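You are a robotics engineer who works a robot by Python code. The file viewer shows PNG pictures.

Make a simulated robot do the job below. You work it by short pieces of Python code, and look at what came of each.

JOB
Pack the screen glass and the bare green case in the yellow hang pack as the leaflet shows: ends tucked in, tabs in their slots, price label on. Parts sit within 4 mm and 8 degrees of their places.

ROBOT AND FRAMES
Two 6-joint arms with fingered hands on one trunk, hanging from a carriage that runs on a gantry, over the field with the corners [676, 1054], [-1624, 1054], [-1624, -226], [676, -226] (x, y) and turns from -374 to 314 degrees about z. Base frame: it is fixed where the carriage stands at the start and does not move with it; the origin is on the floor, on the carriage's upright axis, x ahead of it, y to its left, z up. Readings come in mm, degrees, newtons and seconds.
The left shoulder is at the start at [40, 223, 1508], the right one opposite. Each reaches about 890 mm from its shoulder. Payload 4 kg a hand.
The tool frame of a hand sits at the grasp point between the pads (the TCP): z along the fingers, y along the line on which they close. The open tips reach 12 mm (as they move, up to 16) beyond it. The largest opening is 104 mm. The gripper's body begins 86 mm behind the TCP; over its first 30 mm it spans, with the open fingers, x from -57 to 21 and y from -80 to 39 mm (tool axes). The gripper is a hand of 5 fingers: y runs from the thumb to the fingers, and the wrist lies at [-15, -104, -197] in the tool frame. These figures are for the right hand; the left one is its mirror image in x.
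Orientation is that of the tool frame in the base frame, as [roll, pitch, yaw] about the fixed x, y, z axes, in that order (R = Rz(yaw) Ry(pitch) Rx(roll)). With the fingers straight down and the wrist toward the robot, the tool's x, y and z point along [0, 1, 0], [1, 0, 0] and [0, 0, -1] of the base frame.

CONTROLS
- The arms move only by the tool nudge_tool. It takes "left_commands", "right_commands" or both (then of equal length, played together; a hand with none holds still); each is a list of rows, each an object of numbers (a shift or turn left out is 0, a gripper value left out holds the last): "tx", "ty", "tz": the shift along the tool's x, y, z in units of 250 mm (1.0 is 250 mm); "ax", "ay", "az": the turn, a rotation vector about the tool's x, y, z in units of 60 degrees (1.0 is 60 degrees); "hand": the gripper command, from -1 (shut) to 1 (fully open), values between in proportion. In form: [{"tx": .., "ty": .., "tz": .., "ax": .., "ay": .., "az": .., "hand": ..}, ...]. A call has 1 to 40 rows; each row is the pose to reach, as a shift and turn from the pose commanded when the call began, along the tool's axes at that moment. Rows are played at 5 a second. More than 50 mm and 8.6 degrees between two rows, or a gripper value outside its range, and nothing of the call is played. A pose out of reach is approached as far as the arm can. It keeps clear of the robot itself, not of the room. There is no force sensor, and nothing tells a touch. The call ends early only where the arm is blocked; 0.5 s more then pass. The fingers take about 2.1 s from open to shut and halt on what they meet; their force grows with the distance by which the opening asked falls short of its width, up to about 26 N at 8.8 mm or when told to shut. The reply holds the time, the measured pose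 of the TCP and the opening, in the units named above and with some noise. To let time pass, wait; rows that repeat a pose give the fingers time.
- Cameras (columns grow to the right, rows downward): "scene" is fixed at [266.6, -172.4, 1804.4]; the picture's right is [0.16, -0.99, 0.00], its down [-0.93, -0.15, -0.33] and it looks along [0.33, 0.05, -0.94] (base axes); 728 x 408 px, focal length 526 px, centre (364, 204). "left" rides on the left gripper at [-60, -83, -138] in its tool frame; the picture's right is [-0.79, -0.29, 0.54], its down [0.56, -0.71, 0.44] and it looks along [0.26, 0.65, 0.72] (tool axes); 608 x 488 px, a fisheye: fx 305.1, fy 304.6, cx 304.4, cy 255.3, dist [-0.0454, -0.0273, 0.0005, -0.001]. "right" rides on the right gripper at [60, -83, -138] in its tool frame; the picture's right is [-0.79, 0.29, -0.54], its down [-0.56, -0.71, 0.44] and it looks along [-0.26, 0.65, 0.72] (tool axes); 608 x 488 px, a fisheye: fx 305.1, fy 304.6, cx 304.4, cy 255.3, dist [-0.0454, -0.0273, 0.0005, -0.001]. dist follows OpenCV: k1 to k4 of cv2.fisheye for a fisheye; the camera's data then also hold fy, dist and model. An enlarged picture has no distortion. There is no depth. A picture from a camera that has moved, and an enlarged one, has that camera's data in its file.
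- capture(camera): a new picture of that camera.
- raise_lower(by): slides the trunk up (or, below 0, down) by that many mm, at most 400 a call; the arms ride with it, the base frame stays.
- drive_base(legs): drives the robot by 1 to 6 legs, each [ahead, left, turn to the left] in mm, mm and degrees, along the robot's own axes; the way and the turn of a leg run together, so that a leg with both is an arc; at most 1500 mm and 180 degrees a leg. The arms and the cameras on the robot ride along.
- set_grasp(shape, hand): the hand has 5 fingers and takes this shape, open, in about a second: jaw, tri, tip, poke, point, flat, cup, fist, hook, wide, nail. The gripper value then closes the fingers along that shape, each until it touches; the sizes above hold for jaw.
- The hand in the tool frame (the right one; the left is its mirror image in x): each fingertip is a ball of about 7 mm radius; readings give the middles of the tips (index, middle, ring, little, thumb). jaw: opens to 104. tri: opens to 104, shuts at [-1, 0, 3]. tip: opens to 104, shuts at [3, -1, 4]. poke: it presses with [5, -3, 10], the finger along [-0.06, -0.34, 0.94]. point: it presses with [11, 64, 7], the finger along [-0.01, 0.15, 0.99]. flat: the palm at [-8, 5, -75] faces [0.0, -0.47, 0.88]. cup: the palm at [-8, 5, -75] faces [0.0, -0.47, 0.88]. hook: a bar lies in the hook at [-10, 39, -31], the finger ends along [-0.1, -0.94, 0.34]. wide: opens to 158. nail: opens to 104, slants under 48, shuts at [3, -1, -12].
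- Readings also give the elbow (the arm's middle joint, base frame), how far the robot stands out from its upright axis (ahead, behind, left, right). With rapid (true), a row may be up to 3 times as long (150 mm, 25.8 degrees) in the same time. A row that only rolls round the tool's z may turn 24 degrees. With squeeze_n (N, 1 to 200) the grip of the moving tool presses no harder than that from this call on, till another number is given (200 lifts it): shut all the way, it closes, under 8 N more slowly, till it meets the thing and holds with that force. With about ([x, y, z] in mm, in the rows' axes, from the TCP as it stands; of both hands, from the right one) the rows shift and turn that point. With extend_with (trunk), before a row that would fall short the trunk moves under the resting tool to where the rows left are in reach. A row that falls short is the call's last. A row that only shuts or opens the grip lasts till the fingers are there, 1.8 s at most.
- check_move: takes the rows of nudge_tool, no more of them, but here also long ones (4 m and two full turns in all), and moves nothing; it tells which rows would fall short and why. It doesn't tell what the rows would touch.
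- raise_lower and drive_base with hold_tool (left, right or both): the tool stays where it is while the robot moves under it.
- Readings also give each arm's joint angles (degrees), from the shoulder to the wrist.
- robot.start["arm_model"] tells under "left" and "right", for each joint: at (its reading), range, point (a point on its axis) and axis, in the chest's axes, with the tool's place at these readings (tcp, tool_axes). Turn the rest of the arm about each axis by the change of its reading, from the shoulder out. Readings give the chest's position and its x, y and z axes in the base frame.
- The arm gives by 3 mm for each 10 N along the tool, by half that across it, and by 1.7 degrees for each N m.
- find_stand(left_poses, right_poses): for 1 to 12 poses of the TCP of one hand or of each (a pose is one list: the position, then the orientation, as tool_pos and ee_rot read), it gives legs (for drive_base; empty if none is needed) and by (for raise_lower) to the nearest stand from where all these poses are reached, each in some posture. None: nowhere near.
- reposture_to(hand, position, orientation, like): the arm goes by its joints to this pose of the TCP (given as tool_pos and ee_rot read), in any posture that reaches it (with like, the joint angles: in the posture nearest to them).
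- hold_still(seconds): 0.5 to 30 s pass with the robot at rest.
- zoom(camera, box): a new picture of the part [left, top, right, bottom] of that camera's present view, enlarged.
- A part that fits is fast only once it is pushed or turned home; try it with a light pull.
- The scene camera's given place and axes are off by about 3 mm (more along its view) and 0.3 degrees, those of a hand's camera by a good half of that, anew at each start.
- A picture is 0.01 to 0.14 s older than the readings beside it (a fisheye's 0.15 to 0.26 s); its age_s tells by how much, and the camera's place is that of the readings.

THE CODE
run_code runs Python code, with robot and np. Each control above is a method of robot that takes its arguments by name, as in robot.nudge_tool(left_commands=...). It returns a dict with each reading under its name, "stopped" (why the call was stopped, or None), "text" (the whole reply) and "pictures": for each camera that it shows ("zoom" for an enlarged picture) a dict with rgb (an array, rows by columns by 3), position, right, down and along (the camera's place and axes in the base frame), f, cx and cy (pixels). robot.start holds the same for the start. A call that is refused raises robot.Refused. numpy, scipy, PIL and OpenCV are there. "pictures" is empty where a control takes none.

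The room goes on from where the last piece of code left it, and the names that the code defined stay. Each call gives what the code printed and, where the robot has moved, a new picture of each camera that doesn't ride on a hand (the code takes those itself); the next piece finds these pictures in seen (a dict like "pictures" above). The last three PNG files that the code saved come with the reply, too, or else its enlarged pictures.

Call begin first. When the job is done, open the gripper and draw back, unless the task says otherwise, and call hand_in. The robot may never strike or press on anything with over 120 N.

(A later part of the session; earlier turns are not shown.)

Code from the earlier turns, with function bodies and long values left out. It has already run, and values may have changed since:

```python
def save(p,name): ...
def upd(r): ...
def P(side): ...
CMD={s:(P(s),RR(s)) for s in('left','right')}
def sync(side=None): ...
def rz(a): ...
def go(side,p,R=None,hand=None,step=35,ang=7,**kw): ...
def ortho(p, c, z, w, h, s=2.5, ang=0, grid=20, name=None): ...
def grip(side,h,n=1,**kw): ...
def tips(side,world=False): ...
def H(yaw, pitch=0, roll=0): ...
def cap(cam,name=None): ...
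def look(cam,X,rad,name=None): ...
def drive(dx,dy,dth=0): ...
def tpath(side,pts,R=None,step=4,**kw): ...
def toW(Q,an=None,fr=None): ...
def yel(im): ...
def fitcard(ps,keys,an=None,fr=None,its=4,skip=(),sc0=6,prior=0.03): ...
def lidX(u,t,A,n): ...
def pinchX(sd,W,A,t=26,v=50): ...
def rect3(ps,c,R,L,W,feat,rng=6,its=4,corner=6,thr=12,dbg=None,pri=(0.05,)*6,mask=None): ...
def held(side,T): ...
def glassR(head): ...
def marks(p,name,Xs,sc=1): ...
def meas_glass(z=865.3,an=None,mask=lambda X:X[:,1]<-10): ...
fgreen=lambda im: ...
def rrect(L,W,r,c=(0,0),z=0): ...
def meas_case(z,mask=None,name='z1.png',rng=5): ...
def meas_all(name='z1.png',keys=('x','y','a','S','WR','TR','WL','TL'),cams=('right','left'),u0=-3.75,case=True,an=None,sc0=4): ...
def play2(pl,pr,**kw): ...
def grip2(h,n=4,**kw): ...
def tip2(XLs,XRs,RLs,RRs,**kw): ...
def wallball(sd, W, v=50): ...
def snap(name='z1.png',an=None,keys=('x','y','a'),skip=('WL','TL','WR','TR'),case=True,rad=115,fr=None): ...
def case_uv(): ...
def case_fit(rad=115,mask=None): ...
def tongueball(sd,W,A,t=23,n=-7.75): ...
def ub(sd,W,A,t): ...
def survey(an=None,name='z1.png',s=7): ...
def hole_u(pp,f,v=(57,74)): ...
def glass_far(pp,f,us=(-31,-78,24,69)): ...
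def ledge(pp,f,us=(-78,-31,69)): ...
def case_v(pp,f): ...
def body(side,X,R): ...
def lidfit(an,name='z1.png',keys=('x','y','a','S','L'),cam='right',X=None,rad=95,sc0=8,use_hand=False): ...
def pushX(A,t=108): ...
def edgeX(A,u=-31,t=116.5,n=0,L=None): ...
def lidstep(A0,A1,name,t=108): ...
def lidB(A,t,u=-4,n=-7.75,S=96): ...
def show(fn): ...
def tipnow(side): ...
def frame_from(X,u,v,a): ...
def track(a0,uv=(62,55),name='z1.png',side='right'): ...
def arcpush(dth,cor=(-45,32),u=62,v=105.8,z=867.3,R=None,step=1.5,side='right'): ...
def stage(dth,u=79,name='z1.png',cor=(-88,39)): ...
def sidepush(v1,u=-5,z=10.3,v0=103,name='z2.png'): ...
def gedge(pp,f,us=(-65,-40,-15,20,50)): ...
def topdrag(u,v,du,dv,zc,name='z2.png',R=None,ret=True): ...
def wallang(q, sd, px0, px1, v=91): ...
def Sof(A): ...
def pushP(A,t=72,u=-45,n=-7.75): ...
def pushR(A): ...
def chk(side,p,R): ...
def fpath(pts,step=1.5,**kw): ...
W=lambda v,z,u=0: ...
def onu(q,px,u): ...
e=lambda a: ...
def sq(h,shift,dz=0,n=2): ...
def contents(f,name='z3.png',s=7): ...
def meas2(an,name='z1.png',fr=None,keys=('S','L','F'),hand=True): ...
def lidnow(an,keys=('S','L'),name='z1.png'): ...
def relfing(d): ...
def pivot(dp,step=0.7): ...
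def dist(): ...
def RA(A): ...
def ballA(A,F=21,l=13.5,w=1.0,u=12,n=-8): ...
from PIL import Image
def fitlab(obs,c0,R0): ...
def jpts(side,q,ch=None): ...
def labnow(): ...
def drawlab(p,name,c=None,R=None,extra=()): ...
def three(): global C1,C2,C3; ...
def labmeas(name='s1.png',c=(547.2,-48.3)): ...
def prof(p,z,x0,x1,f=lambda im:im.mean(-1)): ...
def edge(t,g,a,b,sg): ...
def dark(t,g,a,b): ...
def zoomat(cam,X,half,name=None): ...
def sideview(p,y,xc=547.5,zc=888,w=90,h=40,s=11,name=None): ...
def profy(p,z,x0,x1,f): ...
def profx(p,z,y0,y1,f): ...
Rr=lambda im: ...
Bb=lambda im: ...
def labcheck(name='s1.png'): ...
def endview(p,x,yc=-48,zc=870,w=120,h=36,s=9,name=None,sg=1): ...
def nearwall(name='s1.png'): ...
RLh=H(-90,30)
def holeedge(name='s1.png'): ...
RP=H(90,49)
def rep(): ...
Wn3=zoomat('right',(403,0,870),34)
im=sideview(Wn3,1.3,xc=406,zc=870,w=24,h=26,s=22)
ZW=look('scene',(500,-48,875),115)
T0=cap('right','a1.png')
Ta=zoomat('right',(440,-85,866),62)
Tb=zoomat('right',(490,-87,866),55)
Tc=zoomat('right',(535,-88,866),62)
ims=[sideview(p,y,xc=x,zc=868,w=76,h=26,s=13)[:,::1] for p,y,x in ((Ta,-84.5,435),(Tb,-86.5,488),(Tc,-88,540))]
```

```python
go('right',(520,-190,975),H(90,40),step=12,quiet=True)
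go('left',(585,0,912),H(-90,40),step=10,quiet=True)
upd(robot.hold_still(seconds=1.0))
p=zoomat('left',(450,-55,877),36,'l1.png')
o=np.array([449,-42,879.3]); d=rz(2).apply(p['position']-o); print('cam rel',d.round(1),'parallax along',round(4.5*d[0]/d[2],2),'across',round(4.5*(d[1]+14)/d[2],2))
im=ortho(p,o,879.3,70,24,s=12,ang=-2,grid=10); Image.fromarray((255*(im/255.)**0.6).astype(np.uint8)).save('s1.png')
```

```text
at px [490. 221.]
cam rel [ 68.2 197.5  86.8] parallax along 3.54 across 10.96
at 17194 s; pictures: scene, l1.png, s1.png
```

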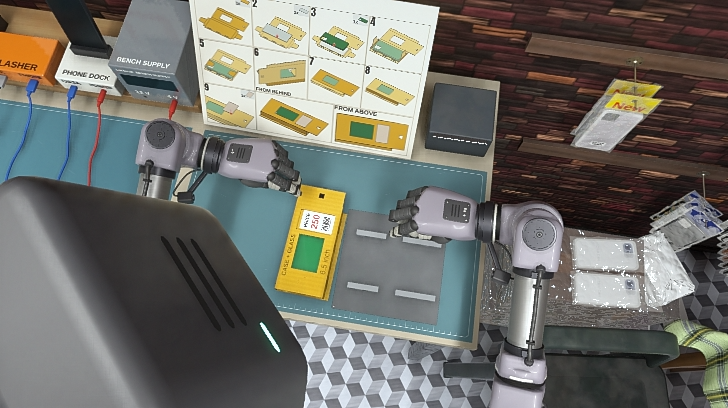

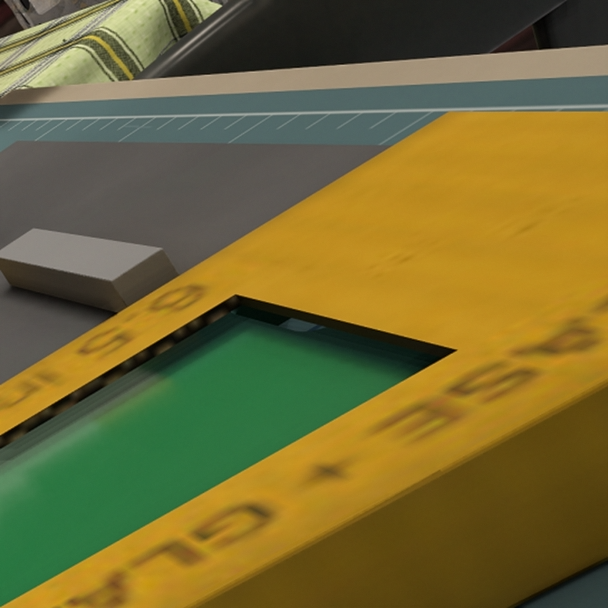

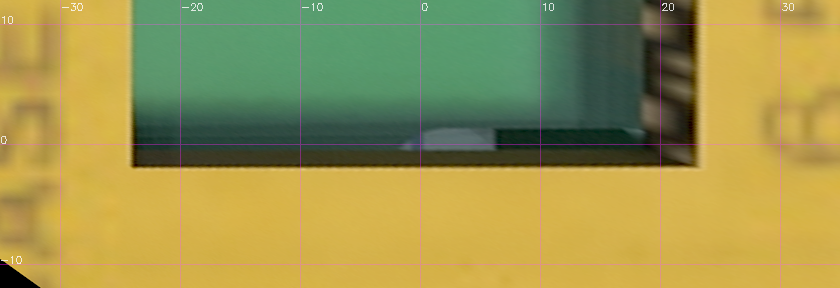

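```python
go('left',(500,200,1020),H(-90,35),step=15,quiet=True)
go('right',(490,-260,1020),H(90,35),step=15,quiet=True)
upd(robot.raise_lower(by=120)); sync()
grip('left',1,4,squeeze_n=200)
upd(robot.set_grasp(shape='jaw',hand='right')); grip('right',1,3)
upd(robot.set_grasp(shape='jaw',hand='left')); grip('left',1,3)
drive(-200,40,0)
upd(robot.hold_still(seconds=8))
p=cap('scene'); Image.fromarray(p['rgb']).resize((1456,816),Image.LANCZOS).save('scene.png')
ZW=look('scene',(500,-48,875),115); ortho(ZW,(505,-44),879.3,130,240,s=4,grid=0,ang=-2,name='b2.png')
```

```text
['robot x, y, heading: [-129.3, -17.1, -0.8]', 'chest position: [-129.1, -18.2, 1432.3]'] []
left pos [ 294.8  243.6 1139.9] rot [144.9   0.    0.1] w 97.5 err [0. 0. 0.] J [ 11.   47.9   0.  103.  120.  -86.1 -68. ] t 17215.5
right pos [ 286.5 -215.2 1136.3] rot [144.9   0.2 179.8] w 97.0 err [0. 0. 0.] J [ 10.9  35.8   0.  111.4 108.3 -87.  -59.5] t 17215.5
at 17225 s; pictures: scene, scene.png, b2.png
```

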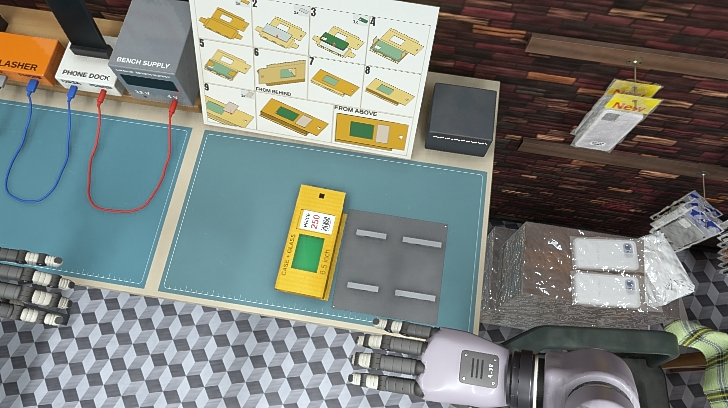

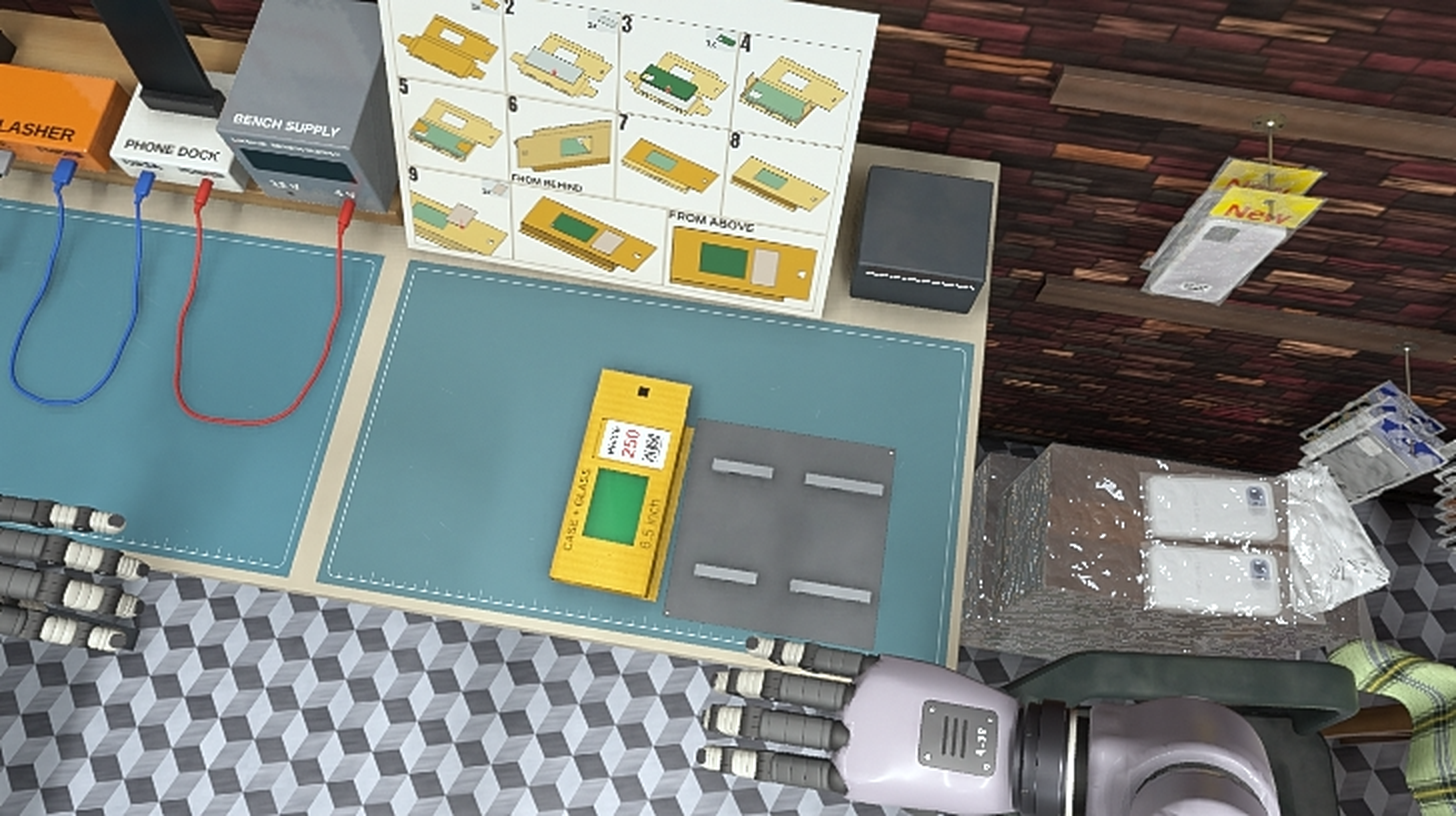

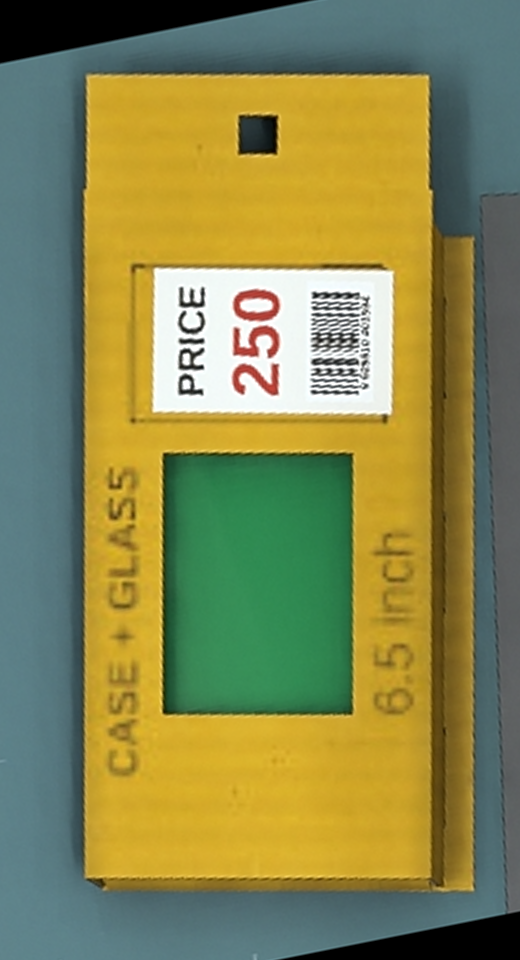

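Request:
hand_in()

```text
Handed in.
```

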